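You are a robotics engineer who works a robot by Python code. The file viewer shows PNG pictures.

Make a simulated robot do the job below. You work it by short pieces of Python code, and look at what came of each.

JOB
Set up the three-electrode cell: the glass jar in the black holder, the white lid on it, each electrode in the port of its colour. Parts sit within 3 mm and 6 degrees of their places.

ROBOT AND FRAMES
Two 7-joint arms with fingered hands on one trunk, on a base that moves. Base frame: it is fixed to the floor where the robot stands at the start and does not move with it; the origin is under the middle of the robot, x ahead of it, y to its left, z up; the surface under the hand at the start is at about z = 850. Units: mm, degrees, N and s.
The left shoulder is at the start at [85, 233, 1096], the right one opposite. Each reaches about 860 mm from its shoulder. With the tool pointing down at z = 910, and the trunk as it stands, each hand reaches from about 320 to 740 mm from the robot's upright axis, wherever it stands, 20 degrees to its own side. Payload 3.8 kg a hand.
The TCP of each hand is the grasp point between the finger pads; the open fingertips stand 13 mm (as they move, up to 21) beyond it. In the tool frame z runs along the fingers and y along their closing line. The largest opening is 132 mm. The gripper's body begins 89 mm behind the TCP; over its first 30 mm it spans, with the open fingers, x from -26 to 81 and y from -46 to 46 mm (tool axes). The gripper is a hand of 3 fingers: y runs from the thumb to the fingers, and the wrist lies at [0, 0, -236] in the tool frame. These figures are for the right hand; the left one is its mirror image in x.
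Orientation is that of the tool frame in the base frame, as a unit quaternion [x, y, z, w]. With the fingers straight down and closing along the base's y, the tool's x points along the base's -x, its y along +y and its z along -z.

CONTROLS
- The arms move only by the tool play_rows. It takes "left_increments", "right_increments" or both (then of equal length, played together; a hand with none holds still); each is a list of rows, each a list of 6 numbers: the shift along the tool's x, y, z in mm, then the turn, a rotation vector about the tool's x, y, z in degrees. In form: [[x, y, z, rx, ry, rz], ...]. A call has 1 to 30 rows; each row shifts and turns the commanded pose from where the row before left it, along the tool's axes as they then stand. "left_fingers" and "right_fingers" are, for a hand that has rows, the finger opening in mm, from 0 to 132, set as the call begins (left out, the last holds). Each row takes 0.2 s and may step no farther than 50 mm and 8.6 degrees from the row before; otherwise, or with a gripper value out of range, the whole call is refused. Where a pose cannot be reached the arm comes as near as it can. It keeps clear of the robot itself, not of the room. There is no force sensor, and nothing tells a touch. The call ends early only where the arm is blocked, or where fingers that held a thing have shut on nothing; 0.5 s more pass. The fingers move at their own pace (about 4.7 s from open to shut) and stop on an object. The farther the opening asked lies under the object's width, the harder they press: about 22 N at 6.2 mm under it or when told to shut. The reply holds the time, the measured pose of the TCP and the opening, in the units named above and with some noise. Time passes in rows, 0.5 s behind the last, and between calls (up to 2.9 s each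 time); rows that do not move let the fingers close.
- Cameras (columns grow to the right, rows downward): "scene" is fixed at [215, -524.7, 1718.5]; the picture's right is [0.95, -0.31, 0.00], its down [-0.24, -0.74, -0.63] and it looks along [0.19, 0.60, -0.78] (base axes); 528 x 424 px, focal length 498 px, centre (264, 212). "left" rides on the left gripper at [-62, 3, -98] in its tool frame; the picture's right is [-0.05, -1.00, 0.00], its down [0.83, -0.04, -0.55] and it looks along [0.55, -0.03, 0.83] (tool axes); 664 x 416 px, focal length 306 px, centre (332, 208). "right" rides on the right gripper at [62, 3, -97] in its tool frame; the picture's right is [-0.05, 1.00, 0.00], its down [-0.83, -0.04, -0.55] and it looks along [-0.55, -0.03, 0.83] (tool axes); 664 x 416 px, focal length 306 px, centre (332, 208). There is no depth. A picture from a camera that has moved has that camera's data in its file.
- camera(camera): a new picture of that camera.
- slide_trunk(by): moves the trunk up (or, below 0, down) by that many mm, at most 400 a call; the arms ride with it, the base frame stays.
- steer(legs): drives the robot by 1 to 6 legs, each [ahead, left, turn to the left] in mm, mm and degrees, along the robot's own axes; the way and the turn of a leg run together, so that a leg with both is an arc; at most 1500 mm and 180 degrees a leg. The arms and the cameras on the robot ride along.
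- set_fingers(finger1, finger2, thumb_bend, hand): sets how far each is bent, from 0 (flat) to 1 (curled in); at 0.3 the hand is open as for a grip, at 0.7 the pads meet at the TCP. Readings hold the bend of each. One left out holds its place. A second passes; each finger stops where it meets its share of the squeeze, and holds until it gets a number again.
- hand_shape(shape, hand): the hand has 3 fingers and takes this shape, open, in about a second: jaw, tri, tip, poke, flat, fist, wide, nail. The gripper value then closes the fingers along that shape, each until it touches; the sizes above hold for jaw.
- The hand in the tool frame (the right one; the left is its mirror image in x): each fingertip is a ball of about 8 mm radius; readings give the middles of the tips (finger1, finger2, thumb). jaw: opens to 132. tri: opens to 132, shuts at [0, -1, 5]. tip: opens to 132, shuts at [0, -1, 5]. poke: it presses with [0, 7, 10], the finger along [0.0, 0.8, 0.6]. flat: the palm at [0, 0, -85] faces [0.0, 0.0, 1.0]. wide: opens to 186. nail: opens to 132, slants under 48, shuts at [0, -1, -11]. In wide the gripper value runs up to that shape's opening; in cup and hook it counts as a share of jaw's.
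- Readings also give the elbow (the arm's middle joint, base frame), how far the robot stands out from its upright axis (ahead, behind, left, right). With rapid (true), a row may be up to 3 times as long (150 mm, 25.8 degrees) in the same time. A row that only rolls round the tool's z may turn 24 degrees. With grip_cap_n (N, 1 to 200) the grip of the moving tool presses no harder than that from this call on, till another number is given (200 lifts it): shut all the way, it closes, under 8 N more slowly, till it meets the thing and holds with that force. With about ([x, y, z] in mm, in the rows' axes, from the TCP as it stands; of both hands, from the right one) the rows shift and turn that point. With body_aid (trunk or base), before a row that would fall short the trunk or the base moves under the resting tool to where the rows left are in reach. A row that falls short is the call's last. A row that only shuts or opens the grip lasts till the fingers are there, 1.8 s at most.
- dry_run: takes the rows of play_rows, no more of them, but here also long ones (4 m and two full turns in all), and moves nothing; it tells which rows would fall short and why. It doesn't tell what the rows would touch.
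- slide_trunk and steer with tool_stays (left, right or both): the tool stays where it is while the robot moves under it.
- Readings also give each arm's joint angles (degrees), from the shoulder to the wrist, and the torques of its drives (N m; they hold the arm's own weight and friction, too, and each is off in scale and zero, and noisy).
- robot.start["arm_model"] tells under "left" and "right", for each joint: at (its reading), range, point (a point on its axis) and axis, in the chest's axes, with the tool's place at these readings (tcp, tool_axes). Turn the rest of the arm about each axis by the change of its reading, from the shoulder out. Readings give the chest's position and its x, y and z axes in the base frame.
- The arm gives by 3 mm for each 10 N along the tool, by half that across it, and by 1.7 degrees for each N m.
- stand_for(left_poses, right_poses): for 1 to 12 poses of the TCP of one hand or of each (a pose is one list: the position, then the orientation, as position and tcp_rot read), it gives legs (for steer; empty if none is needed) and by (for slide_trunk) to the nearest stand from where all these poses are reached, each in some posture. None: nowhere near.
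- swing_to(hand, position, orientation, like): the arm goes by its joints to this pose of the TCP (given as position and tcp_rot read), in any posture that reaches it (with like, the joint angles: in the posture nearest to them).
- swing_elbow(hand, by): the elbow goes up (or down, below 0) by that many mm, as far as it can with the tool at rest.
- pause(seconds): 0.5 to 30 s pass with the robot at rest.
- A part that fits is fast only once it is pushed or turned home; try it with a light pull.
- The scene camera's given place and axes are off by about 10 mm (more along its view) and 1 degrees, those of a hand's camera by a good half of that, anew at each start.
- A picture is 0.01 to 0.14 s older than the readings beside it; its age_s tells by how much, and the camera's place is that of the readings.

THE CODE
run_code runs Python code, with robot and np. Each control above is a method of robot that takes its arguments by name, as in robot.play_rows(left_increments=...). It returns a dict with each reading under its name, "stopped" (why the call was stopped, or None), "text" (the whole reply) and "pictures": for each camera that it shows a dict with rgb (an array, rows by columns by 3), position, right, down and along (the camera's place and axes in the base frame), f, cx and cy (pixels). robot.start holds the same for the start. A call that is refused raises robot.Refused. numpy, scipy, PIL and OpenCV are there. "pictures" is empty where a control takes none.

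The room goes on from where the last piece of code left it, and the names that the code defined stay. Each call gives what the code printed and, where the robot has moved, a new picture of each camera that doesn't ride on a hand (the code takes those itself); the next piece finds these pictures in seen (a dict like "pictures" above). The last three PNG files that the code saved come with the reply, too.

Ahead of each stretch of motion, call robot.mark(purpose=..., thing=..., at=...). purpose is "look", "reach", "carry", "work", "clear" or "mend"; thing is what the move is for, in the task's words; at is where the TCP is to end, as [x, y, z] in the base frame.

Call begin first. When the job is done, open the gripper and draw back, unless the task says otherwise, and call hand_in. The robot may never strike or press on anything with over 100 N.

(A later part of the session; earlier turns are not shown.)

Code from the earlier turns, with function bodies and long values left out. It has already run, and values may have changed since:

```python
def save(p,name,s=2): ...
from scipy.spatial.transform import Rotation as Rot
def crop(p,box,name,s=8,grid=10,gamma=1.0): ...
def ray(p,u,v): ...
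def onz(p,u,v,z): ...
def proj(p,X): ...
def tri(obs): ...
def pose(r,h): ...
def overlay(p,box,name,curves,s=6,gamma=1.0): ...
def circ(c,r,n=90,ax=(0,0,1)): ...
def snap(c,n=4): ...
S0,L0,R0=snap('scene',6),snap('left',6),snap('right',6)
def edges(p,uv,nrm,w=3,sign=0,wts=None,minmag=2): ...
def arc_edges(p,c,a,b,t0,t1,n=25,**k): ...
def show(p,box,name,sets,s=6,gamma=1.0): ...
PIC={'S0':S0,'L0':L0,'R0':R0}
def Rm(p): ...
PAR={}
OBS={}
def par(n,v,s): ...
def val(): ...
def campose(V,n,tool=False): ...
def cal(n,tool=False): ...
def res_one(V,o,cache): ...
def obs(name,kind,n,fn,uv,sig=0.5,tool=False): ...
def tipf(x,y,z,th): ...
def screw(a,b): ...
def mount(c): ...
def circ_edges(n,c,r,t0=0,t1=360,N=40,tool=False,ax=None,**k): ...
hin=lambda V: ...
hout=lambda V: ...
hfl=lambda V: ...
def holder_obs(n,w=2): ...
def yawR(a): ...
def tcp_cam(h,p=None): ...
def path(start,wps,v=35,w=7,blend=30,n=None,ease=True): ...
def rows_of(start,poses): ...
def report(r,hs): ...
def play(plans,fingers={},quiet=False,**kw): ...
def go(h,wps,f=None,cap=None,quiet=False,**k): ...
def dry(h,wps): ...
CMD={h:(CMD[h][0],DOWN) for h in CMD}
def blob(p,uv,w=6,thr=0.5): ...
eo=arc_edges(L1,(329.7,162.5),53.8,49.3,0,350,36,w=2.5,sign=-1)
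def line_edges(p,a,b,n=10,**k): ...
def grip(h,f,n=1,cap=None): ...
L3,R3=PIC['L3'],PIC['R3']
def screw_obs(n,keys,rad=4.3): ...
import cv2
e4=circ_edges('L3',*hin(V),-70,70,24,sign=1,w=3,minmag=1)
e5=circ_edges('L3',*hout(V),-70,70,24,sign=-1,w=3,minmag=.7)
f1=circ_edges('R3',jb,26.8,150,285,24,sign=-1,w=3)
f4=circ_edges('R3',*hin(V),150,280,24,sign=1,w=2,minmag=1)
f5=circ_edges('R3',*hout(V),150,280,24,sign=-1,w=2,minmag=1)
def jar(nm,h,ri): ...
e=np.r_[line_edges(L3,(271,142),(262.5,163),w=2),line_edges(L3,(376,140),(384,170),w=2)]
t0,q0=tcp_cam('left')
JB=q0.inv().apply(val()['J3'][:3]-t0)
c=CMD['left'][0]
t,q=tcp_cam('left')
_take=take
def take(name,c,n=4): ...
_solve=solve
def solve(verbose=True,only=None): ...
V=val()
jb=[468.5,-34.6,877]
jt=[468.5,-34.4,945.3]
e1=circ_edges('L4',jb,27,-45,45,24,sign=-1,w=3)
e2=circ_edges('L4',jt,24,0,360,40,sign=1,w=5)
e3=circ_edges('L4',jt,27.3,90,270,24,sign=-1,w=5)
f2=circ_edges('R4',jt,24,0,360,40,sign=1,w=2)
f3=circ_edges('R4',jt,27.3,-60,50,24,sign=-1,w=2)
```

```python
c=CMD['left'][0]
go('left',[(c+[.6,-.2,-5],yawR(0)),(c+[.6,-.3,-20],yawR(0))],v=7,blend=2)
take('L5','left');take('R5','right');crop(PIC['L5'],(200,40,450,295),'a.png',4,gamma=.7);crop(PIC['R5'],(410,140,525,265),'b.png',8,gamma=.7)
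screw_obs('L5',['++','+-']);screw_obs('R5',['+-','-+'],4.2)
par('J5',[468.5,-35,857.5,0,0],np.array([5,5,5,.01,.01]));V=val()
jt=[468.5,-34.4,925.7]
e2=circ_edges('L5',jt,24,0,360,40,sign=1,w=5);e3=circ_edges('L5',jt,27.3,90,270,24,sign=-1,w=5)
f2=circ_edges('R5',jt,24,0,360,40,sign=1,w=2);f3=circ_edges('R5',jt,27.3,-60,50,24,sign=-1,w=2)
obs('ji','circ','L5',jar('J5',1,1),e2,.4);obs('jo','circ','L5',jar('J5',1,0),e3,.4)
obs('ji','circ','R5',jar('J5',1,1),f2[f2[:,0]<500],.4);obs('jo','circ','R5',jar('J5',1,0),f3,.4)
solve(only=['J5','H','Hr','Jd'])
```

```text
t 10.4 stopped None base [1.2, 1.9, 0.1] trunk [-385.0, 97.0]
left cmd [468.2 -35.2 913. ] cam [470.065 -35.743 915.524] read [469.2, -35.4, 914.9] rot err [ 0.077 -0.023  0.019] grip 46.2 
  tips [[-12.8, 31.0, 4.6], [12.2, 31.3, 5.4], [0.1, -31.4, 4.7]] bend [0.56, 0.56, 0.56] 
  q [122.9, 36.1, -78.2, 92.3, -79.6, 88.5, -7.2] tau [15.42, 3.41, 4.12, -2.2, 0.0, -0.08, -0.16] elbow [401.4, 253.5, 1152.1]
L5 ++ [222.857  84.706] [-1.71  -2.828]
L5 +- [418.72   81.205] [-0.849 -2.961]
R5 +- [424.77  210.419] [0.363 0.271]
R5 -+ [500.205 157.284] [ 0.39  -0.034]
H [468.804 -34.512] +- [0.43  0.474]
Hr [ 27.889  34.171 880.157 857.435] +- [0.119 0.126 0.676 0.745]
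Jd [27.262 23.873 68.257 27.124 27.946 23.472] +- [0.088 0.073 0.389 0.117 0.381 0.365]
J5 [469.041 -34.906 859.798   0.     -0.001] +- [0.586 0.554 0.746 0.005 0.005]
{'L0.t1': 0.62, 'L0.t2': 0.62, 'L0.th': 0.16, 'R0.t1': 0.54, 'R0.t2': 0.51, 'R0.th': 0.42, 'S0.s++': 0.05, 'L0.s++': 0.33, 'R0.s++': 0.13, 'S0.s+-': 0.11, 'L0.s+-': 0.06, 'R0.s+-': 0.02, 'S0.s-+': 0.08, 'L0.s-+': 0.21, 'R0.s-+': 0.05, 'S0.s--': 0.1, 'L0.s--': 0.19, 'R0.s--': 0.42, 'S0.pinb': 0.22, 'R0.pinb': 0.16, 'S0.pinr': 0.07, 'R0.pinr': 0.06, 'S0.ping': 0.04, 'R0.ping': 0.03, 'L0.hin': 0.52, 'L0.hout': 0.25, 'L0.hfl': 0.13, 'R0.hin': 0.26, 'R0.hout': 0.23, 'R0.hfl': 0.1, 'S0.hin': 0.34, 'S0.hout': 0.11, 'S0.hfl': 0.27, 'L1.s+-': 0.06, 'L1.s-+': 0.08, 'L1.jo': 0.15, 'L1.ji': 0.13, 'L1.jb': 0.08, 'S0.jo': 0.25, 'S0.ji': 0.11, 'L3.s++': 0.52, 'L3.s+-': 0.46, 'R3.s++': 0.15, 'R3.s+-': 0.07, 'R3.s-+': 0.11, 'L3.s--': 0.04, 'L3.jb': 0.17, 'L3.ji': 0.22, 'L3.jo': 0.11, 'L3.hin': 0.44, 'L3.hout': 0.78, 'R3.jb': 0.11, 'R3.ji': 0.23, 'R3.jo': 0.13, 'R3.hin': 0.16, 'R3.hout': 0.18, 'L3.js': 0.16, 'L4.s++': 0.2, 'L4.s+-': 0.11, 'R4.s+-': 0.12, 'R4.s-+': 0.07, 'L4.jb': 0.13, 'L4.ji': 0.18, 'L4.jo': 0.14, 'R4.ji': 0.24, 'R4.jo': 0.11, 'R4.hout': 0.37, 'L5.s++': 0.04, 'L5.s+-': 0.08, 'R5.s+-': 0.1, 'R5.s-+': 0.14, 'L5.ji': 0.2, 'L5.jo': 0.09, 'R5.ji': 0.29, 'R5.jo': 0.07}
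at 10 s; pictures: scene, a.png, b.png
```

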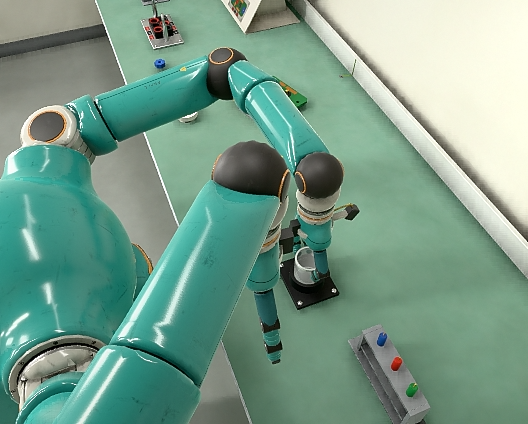

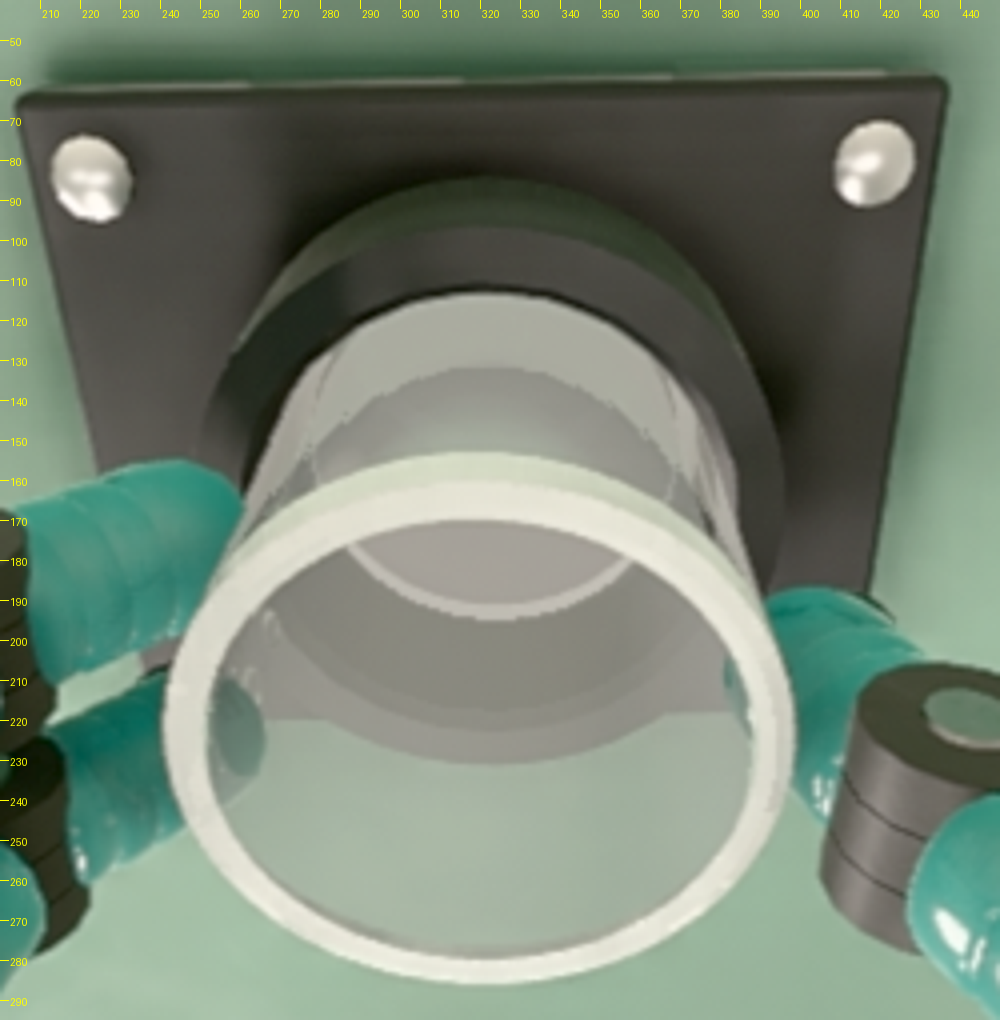

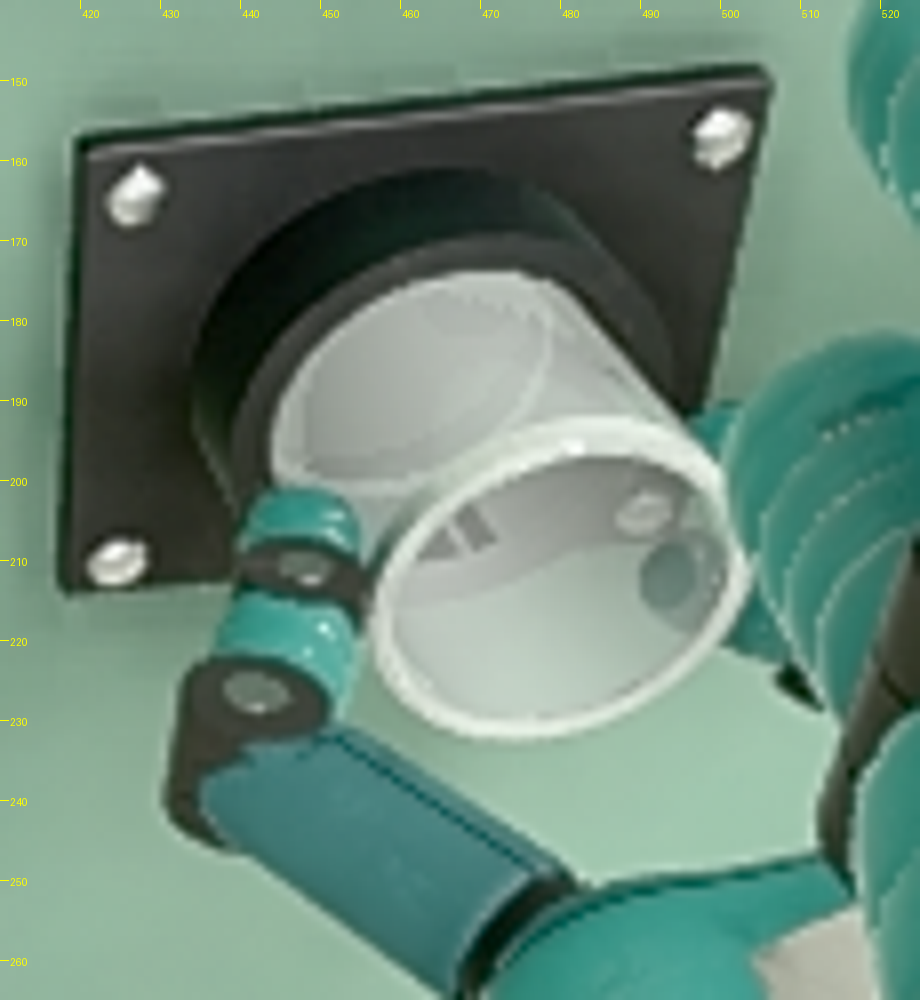

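```python
dry('left',[((468,-35,980),yawR(0)),((350,533,980),yawR(75)),((350,533,872),yawR(75)),((350,533,990),yawR(75)),((468,-35,990),yawR(45)),((468,-35,940),yawR(45)),((468,-35,1010),yawR(45)),((620,115,1010),yawR(45))])
robot.mark(purpose='clear',thing='glass jar',at=[468,-35,965])
c=CMD['left'][0]
play({'left':[(c+[0,0,.7],yawR(0)),(c+[0,0,1.4],yawR(0)),(c+[0,0,2],yawR(0)),(c+[0,0,5],yawR(0)),(c+[0,0,15],yawR(0)),(c+[0,0,32],yawR(0)),(c+[0,0,52],yawR(0))]},{'left':82})
robot.mark(purpose='reach',thing='white lid',at=[350,533,872])
go('left',[((455,30,990),yawR(5)),((350,533,975),yawR(75)),((350,533,925),yawR(75))],v=42,blend=45)
take('L6','left');take('R6','right');take('S6','scene');save(PIC['L6'],'left.png');crop(PIC['R6'],(410,140,525,265),'b.png',8,gamma=.7)
```

```text
every row is in reach
left fingertips at the last pose, as now bent (base frame): [[607.0, 145.0, 1005.0], [590.0, 128.0, 1005.0], [643.0, 92.0, 1006.0]]
t 13.3 stopped None base [1.2, 1.9, 0.1] trunk [-385.0, 97.0]
left cmd [468.2 -35.2 965. ] cam [468.215 -35.203 963.758] read [467.6, -34.5, 963.5] rot err [-0.098  0.142  0.018] grip 81.0 
  tips [[-11.9, 48.9, 5.0], [11.6, 48.7, 5.0], [-0.7, -50.8, 3.8]] bend [0.45, 0.45, 0.46] 
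  q [127.5, 37.3, -76.7, 90.5, -74.9, 91.8, -8.4] tau [18.01, 3.84, 6.13, -3.54, 0.16, 0.23, -0.12] elbow [396.9, 255.0, 1179.4]
t 17.4 stopped None base [1.2, 1.9, 0.1] trunk [-385.0, 97.0]
left cmd [350. 533. 925.] cam [352.472 531.889 924.503] read [350.3, 534.1, 923.1] rot err [-0.206 -0.064  0.103] grip 81.0 
  tips [[-11.9, 48.9, 5.0], [11.6, 48.7, 5.0], [-0.7, -50.8, 3.8]] bend [0.45, 0.45, 0.46] 
  q [107.5, 125.6, -87.3, 109.9, -73.8, 83.1, -7.6] tau [5.77, 2.27, 6.45, -3.37, 0.17, 0.16, -0.1] elbow [51.5, 538.5, 1189.9]
at 17 s; pictures: scene, left.png, b.png
```

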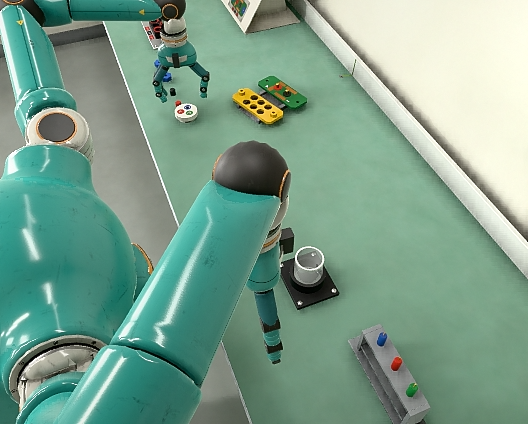

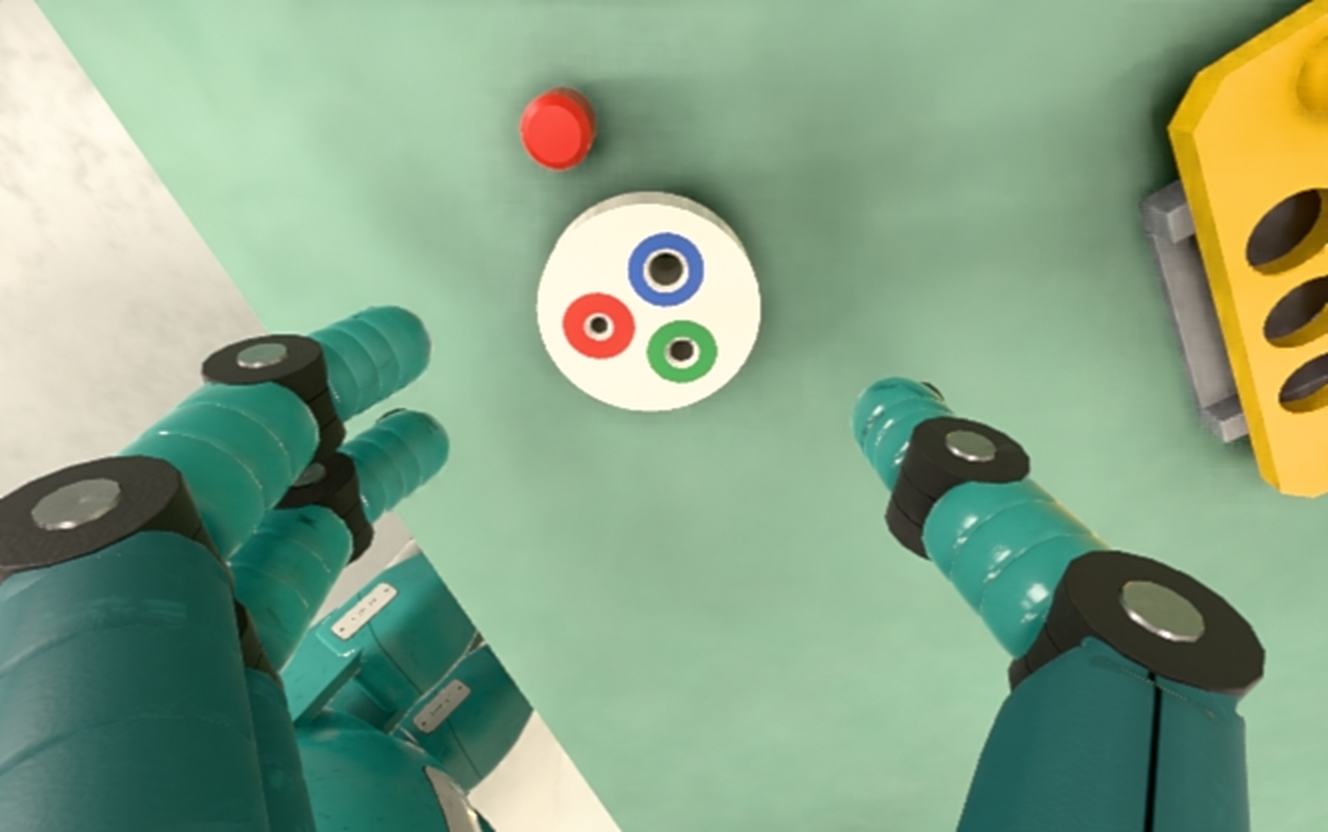

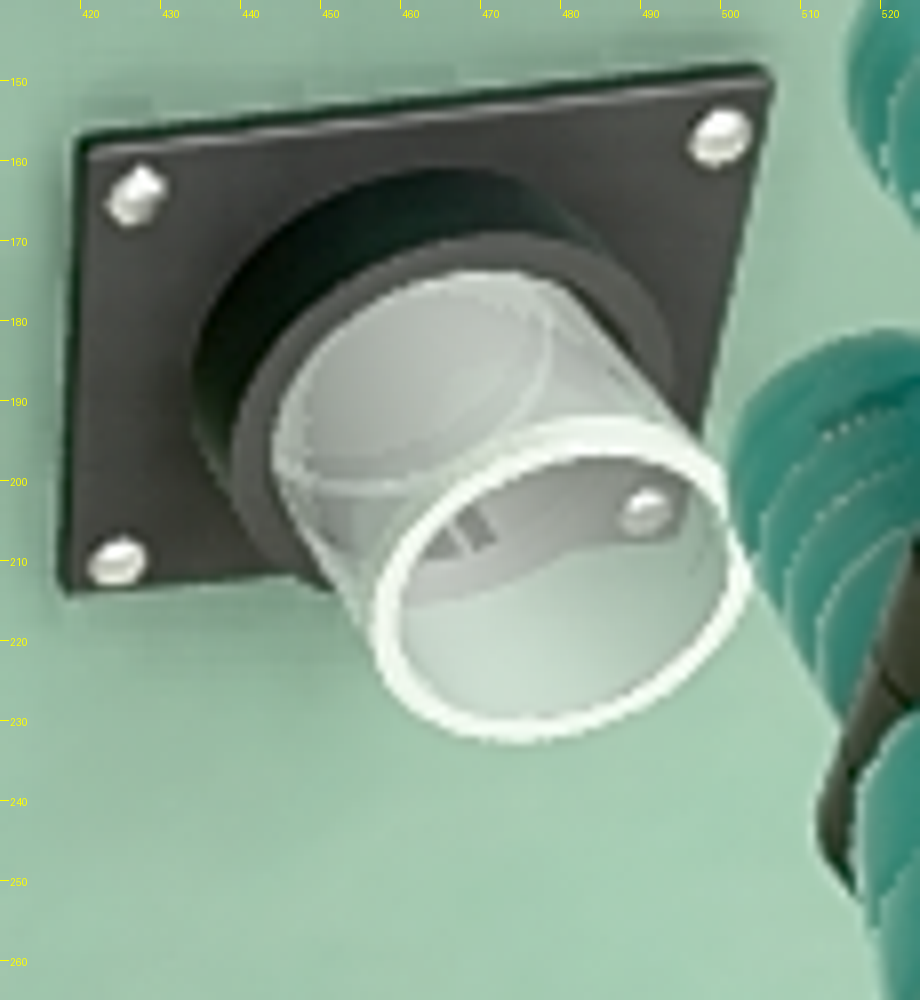

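```python
L6=PIC['L6'];S6=PIC['S6']
lt=arc_edges(L6,(324.6,153.5),55.8,52,0,350,48,w=2.5,sign=-1)
lb=arc_edges(L6,(325,146),51,50,55,125,16,w=2,sign=-1)
pb=arc_edges(L6,(333,134.7),19,18.6,0,345,24,w=2.5,sign=1);pr=arc_edges(L6,(299.3,162.8),18,16.8,0,345,24,w=2.5,sign=1);pg=arc_edges(L6,(341,175.7),17.6,15.8,0,345,24,w=2.5,sign=1)
show(L6,(255,85,395,215),'a.png',[lt,lb,pb,pr,pg],9)
stp=arc_edges(S6,(186,110.9),11.3,7.2,0,345,24,w=1.5,sign=-1)
show(S6,(165,92,210,130),'b.png',[stp],22)
crop(L0,(0,175,35,230),'c.png',16)
```

```text
at 17 s; pictures: a.png, b.png, c.png
```

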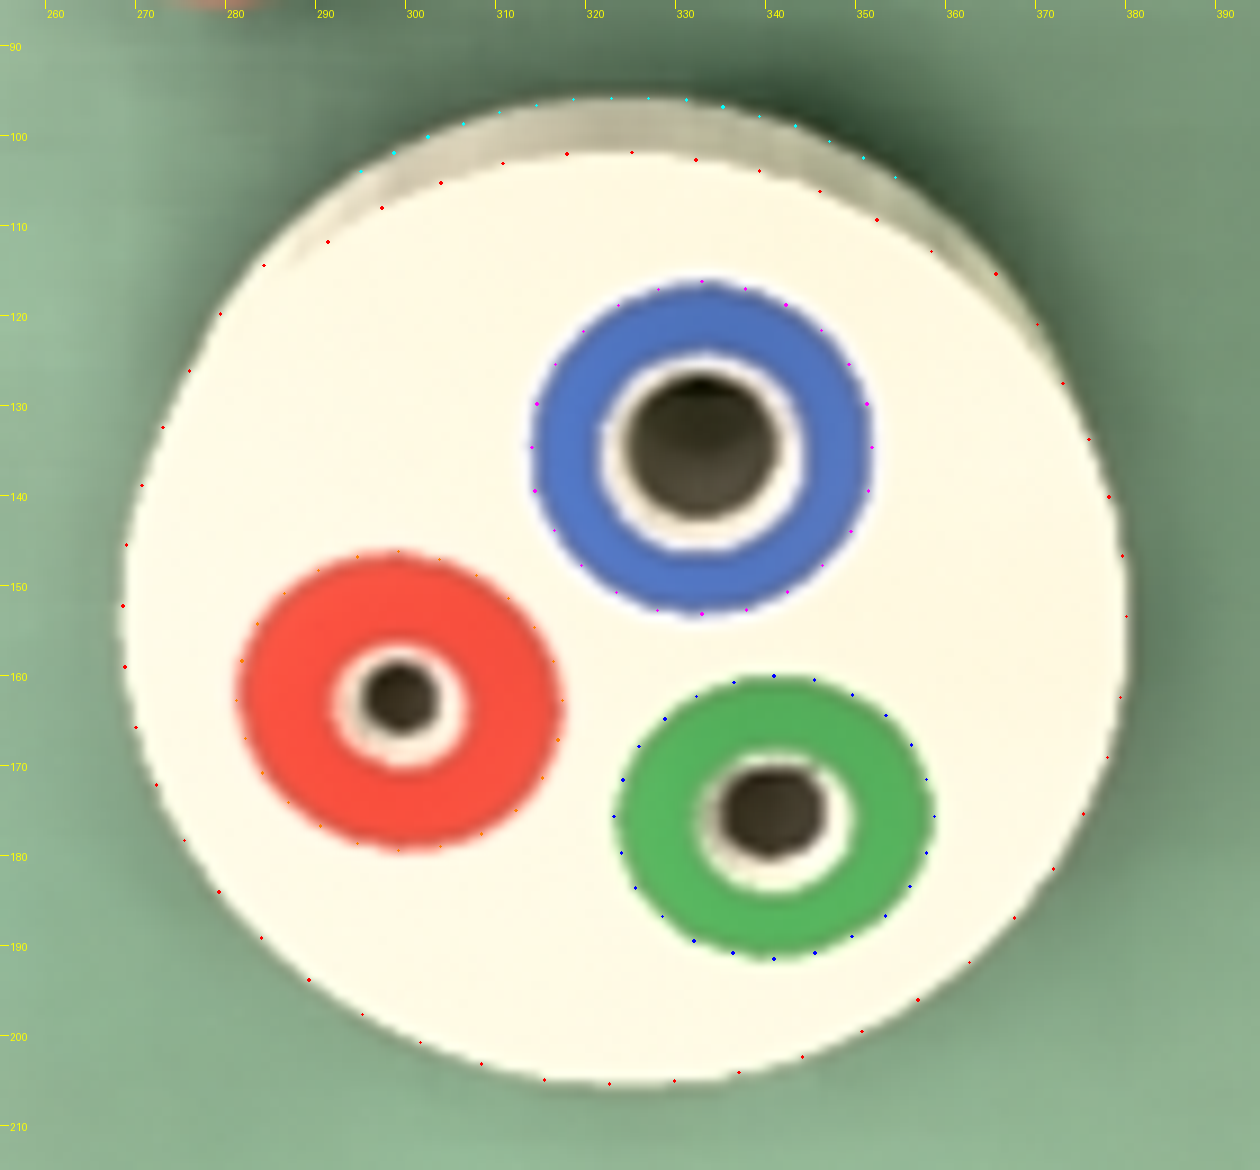

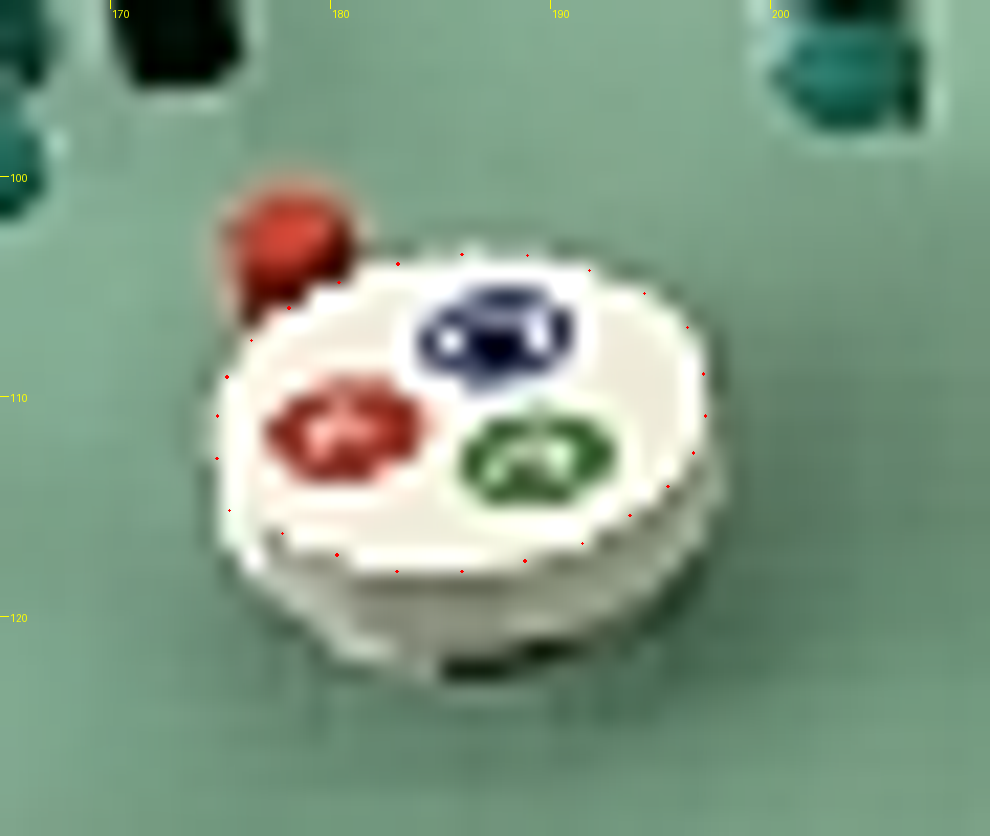

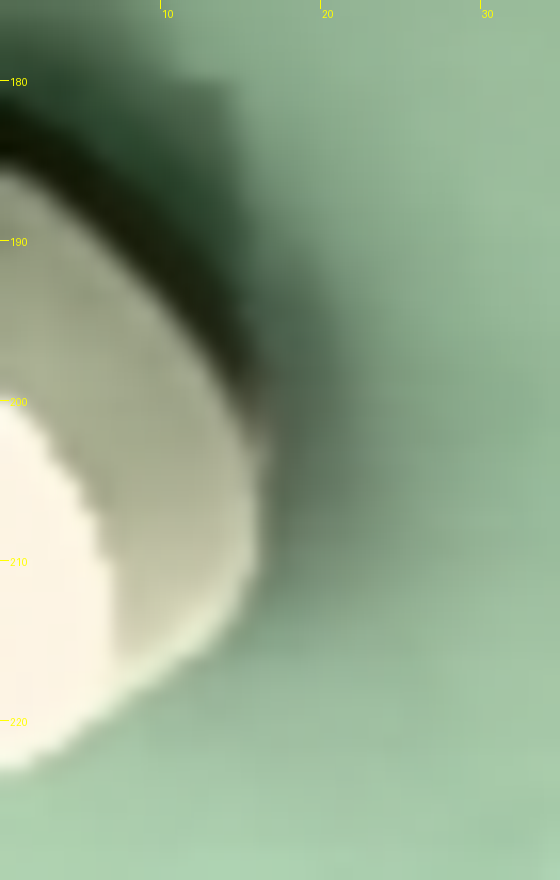

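```python
par('D6',[350,532,875,0,0,59],np.array([10,10,10,1e-4,1e-4,10]))
par('Dd',[29.5,15,13.5,9.5],np.array([3,5,2,2.]))   # radius, flange, port radius, ring radius
par('Dp',np.zeros(6),0.15)
PA={'b':0,'r':120,'g':240}
def lid(nm,what):
    def f(V):
        D=V[nm];ax=np.array([D[3],D[4],1]);d=V['Dd']
        if what=='top': return D[:3],d[0],ax
        if what=='bot': return D[:3]-ax*d[1],d[0],ax
        i='brg'.index(what);a=np.radians(D[5]+PA[what])+V['Dp'][2*i]/13.5;e=(d[2]+V['Dp'][2*i+1])*np.array([np.cos(a),np.sin(a),0]);e[2]=-e@ax
        return D[:3]+e,d[3],ax
    return f
keep=(lt[:,1]>135)|(lt[:,1]<110)
obs('lt','circ','L6',lid('D6','top'),lt[keep],.4);obs('lb','circ','L6',lid('D6','bot'),lb,.4)
for k,e in zip('brg',(pb,pr,pg)): obs('p'+k,'circ','L6',lid('D6',k),e,.4)
obs('lt','circ','S6',lid('D6','top'),stp[~((stp[:,0]<177)&(stp[:,1]>114))],.4)
for k,u in zip('brg',((187.5,107.2),(180.7,111.5),(189.3,112.8))): obs('p'+k,'pt','S6',(lambda k:lambda V:lid('D6',k)(V)[0])(k),u,.4)
obs('lb','circ','S6',lid('D6','bot'),[(186,121.8),(190,121),(193.5,119.2),(196.5,116.8)],.6)
obs('lt','circ','L0',lid('D6','top'),[(0.3,199.7),(3,202.3),(5,205.5),(6.7,209.5),(7.2,213.5)],.5)
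obs('lb','circ','L0',lid('D6','bot'),[(0.3,185.6),(5,189.2),(10,194.2),(14,199.5),(16.1,206)],.5)
solve(only=['D6','Dd','Dp','left','scene','H'])
V=val();p=cal('L6');zt=V['D6'][2]
for k,(u,v,w1,w2) in zip('brg',((333,134.7,17.5,22.8),(299.4,162.8,8.7,15),(341,175.7,11.7,17.5))):
    print(k,lid('D6',k)(V)[0],[np.linalg.norm(onz(p,u-w/2,v,zt)-onz(p,u+w/2,v,zt)) for w in(w1,w2)])
print('knob',tri([(p,277.5,66.5),(cal('S6'),178,102.7)]),np.linalg.norm(onz(p,260,65,860)-onz(p,298,65,860)))
print(tcp_cam('left')[0],V['n_L6'])
```

```text
scene [ 4.453 -3.604 22.745  0.764  0.199  0.398] +- [3.875 4.696 3.428 0.244 0.204 0.167]
left [ 2.679 -3.171 -1.59   0.358 -0.011  0.411] +- [0.44  0.352 0.518 0.126 0.103 0.075]
H [468.917 -34.38 ] +- [0.42  0.455]
D6 [351.504 531.192 873.19   -0.     -0.     58.582] +- [0.661 0.726 0.973 0.    0.    0.467]
Dd [29.206 11.953 13.532  9.54 ] +- [0.19  0.314 0.134 0.073]
Dp [-0.004 -0.015  0.013  0.017 -0.009 -0.003] +- [0.122 0.121 0.122 0.122 0.122 0.122]
{'L0.t1': 0.65, 'L0.t2': 0.57, 'L0.th': 0.19, 'R0.t1': 0.53, 'R0.t2': 0.52, 'R0.th': 0.41, 'S0.s++': 0.03, 'L0.s++': 0.29, 'R0.s++': 0.12, 'S0.s+-': 0.11, 'L0.s+-': 0.09, 'R0.s+-': 0.01, 'S0.s-+': 0.13, 'L0.s-+': 0.24, 'R0.s-+': 0.07, 'S0.s--': 0.11, 'L0.s--': 0.16, 'R0.s--': 0.44, 'S0.pinb': 0.23, 'R0.pinb': 0.17, 'S0.pinr': 0.06, 'R0.pinr': 0.04, 'S0.ping': 0.02, 'R0.ping': 0.02, 'L0.hin': 0.52, 'L0.hout': 0.25, 'L0.hfl': 0.13, 'R0.hin': 0.26, 'R0.hout': 0.22, 'R0.hfl': 0.1, 'S0.hin': 0.34, 'S0.hout': 0.11, 'S0.hfl': 0.27, 'L1.s+-': 0.02, 'L1.s-+': 0.1, 'L1.jo': 0.15, 'L1.ji': 0.13, 'L1.jb': 0.08, 'S0.jo': 0.25, 'S0.ji': 0.12, 'L3.s++': 0.54, 'L3.s+-': 0.46, 'R3.s++': 0.17, 'R3.s+-': 0.07, 'R3.s-+': 0.1, 'L3.s--': 0.05, 'L3.jb': 0.17, 'L3.ji': 0.21, 'L3.jo': 0.11, 'L3.hin': 0.44, 'L3.hout':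 0.77, 'R3.jb': 0.1, 'R3.ji': 0.23, 'R3.jo': 0.13, 'R3.hin': 0.16, 'R3.hout': 0.18, 'L3.js': 0.16, 'L4.s++': 0.2, 'L4.s+-': 0.11, 'R4.s+-': 0.12, 'R4.s-+': 0.05, 'L4.jb': 0.13, 'L4.ji': 0.18, 'L4.jo': 0.15, 'R4.ji': 0.25, 'R4.jo': 0.11, 'R4.hout': 0.37, 'L5.s++': 0.03, 'L5.s+-': 0.09, 'R5.s+-': 0.08, 'R5.s-+': 0.15, 'L5.ji': 0.2, 'L5.jo': 0.09, 'R5.ji': 0.29, 'R5.jo': 0.06, 'L6.lt': 0.11, 'L6.lb': 0.08, 'L6.pb': 0.11, 'L6.pr': 0.1, 'L6.pg': 0.11, 'S6.lt': 0.09, 'S6.pb': 0.15, 'S6.pr': 0.08, 'S6.pg': 0.08, 'S6.lb': 0.19, 'L0.lt': 0.22, 'L0.lb': 0.13}
b [358.554 542.725 873.19 ] [np.float64(8.7819200175249), np.float64(11.441587449261052)]
r [337.958 531.514 873.19 ] [np.float64(4.600666271107906), np.float64(7.932183348069547)]
g [357.969 519.306 873.19 ] [np.float64(6.358814009971904), np.float64(9.511046771109717)]
knob (array([339.73 , 578.375, 866.498]), [array([-0.3,  0. ]), array([0.1, 0. ])]) 18.345060624938647
[352.311 532.08  924.381] [ 0.098  0.125 -0.092  0.002 -0.002  0.001]
at 17 s; pictures: none, as the robot has not moved
```

```python
def solve(verbose=True,only=None,pics=None):
    for n in {o[1] for o in OBS.values() if not o[5]}:
        if PIC[n]['cam']!='scene' and 'n_'+n not in PAR: par('n_'+n,np.zeros(6),np.array([.7,.7,.7,.07,.07,.07]))
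    import io,contextlib
    b=io.StringIO()
    with contextlib.redirect_stdout(b): _solve(verbose,only)
    print('\n'.join(l for l in b.getvalue().splitlines() if not l.startswith('{')))
    V=val();print({f'{k[0]}.{k[1]}':round(float(np.sqrt(np.mean(res_one(V,o,{})**2))),2) for k,o in OBS.items() if pics and k[0] in pics})
def tcp_of(n):
    h=PIC[n]['cam'];t,M=campose(val(),n);tt,Mt=campose(val(),n,True);q=Rot.from_matrix(M@Mt.T);return t-q.apply(tt),q
robot.mark(purpose='reach',thing='white lid',at=[352,531,872])
c=CMD['left'][0]
go('left',[(c+[.3,-1.3,-51.8],yawR(75))],f=72,v=22)
take('L7','left');save(PIC['L7'],'left.png')
def lid_obs(n,nm,ws=(5,2),top=None):
    V=val();out=[]
    for k in 'brg':
        c,r,ax=lid(nm,k)(V);p=cal(n)
        for w in ws:
            e=circ_edges(n,c,r,N=24,sign=1,w=w,minmag=5);cc=cv2.fitEllipse(e.astype(np.float32))[0];c=onz(p,*cc,c[2])
        obs('p'+k,'circ',n,lid(nm,k),e,.4);out.append(e)
    return out
e=lid_obs('L7','D6');solve(only=['D6','Dd'],pics=['L7'])
t,q=tcp_of('L7');print('lid top in tool',q.inv().apply(val()['D6'][:3]-t),val()['n_L7'])
```

```text
t 18.9 stopped None base [1.2, 1.9, 0.1] trunk [-385.0, 97.0]
left cmd [350.3 531.7 873.2] cam [351.188 530.163 872.581] read [351.0, 530.9, 872.6] rot err [-0.191 -0.13   0.084] grip 71.7 
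  tips [[-11.7, 42.7, 4.9], [12.0, 44.0, 5.3], [-0.1, -44.7, 3.2]] bend [0.49, 0.48, 0.48] 
  q [107.0, 123.9, -95.8, 111.5, -77.0, 74.0, -6.5] tau [5.29, 2.05, 5.6, -3.64, 0.18, 0.02, -0.15] elbow [60.3, 543.1, 1184.1]
D6 [350.918 531.257 873.117   0.     -0.     58.655] +- [0.547 0.594 0.868 0.    0.    0.413]
Dd [29.198 11.977 13.488  9.558] +- [0.186 0.314 0.126 0.066]
{'L7.pb': 0.12, 'L7.pr': 0.08, 'L7.pg': 0.09}
lid top in tool [-0.689  1.308 -0.476] [ 0.8    0.029  0.075 -0.003 -0.014  0.006]
at 19 s; pictures: scene, left.png
```

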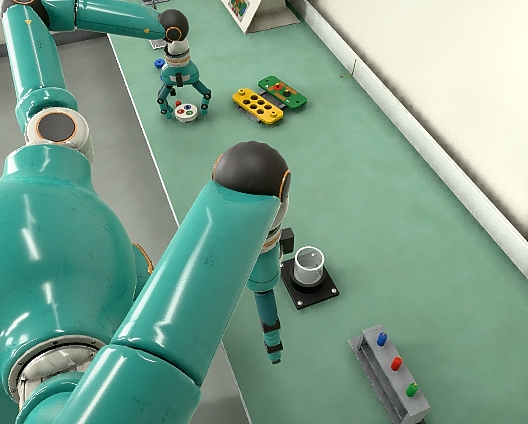

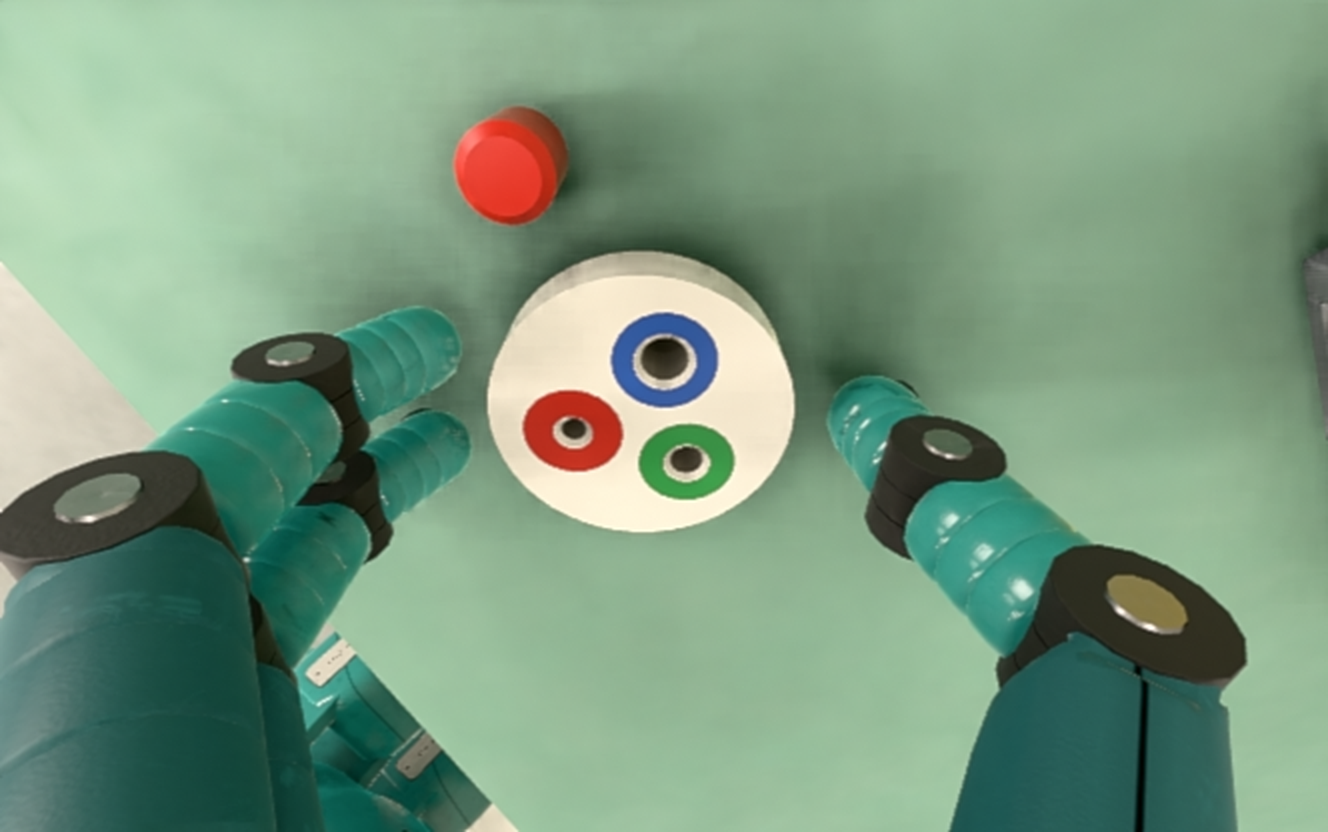

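```python
grip('left',44,cap=16)
take('L8','left');crop(PIC['L8'],(140,90,500,300),'left.png',4)
par('D8',val()['D6'],np.array([5,5,5,.03,.03,5]))
e=lid_obs('L8','D8');solve(only=['D8'],pics=['L8'])
t,q=tcp_of('L8');print('lid top in tool',q.inv().apply(val()['D8'][:3]-t))
```

```text
t 20.1 stopped None base [1.2, 1.9, 0.1] trunk [-385.0, 97.0]
left cmd [350.3 531.7 873.2] cam [350.964 530.509 872.188] read [350.8, 531.2, 872.3] rot err [-0.181 -0.114  0.101] grip 50.7 
  tips [[-12.1, 33.5, 4.8], [11.6, 34.1, 4.7], [-0.1, -33.4, 3.5]] bend [0.55, 0.55, 0.55] 
  q [107.0, 123.9, -95.8, 111.5, -77.0, 74.0, -6.5] tau [6.25, 1.83, 5.8, -2.98, 0.23, 0.14, -0.09] elbow [60.3, 543.1, 1184.1]
D8 [349.665 531.464 873.442  -0.002   0.005  58.762] +- [0.786 0.862 1.08  0.009 0.009 0.455]
{'L8.pb': 0.09, 'L8.pr': 0.07, 'L8.pg': 0.09}
lid top in tool [-0.528  1.498 -1.266]
at 20 s; pictures: scene, left.png
```

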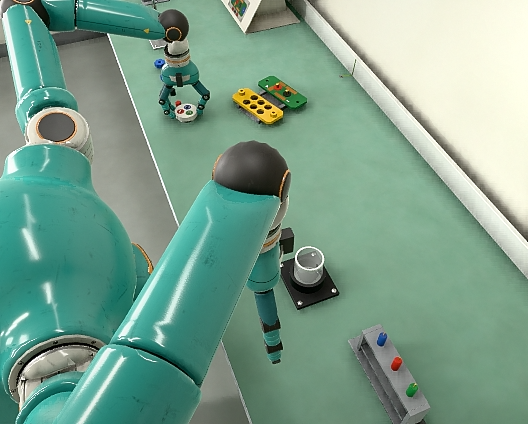

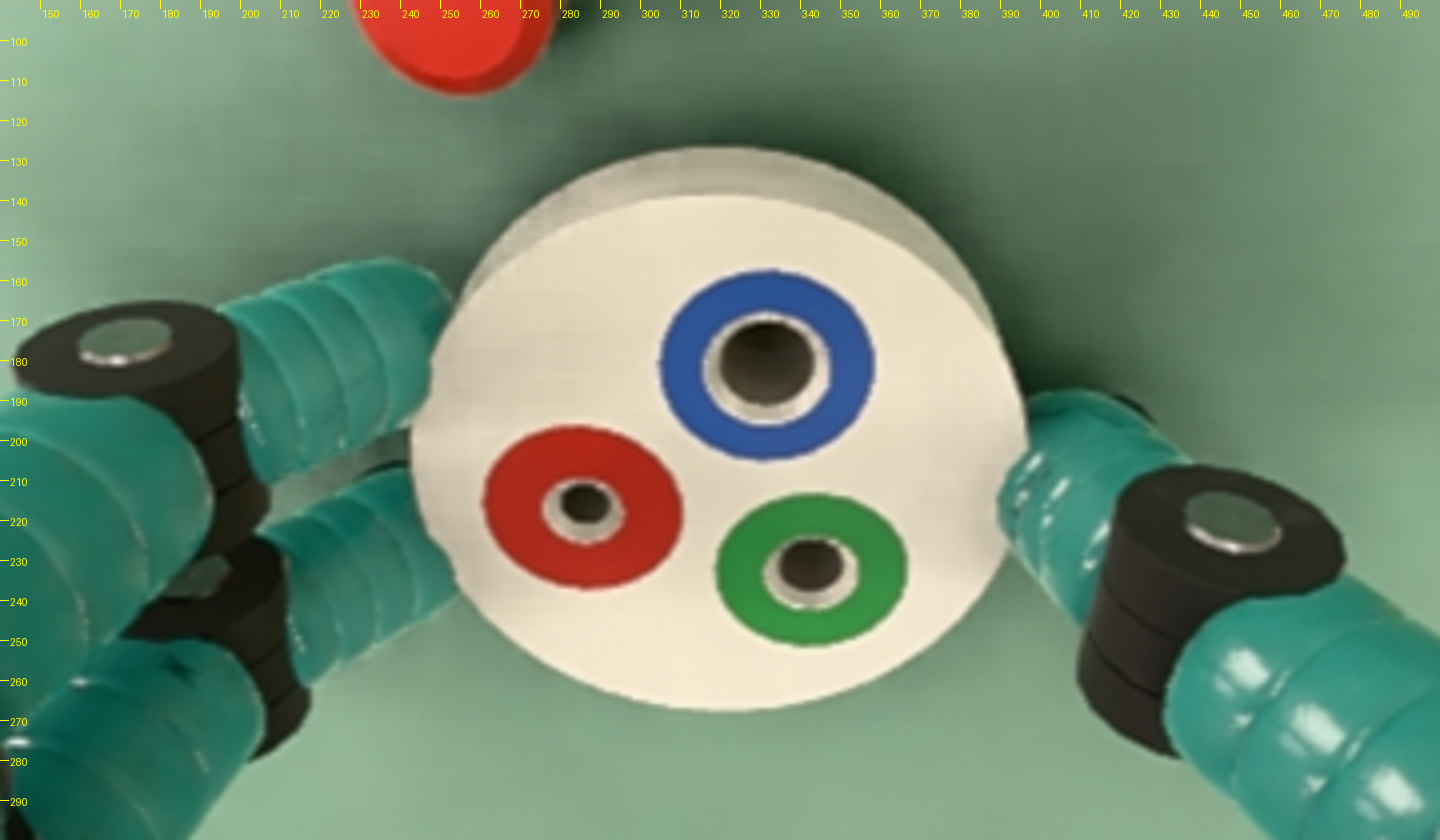

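```python
LT=np.array([-.5,1.5,-1.2])
tgt=np.array([469.1,-34.8,0])-yawR(45).apply([LT[0],LT[1],0])
print(tgt)
robot.mark(purpose='carry',thing='white lid',at=[float(tgt[0]),float(tgt[1]),939])
c=CMD['left'][0];a=tgt+[-.6,.4,0]
go('left',[(c+[0,0,95],yawR(75)),(a+[0,0,1000],yawR(45)),(a+[0,0,962],yawR(45))],v=36,blend=45)
take('L9','left');take('R9','right');take('S9','scene');save(PIC['L9'],'left.png');crop(PIC['R9'],(410,140,535,275),'b.png',8,gamma=.8);crop(PIC['S9'],(270,200,350,315),'c.png',9)
```

```text
[469.807 -36.214   0.   ]
t 24.9 stopped None base [1.2, 1.9, 0.1] trunk [-385.0, 97.0]
left cmd [469.207 -35.814 962.   ] cam [470.248 -37.322 962.726] read [469.7, -37.2, 963.6] rot err [ 0.075 -0.077  0.072] grip 50.4 
  tips [[-12.1, 33.5, 4.8], [11.6, 34.1, 4.7], [-0.1, -33.4, 3.5]] bend [0.55, 0.55, 0.55] 
  q [128.2, 36.7, -77.5, 89.5, -74.5, 91.5, 36.3] tau [17.62, 4.35, 5.94, -3.24, 0.1, 0.11, -0.04] elbow [393.4, 252.4, 1185.2]
at 25 s; pictures: scene, left.png, b.png, c.png
```

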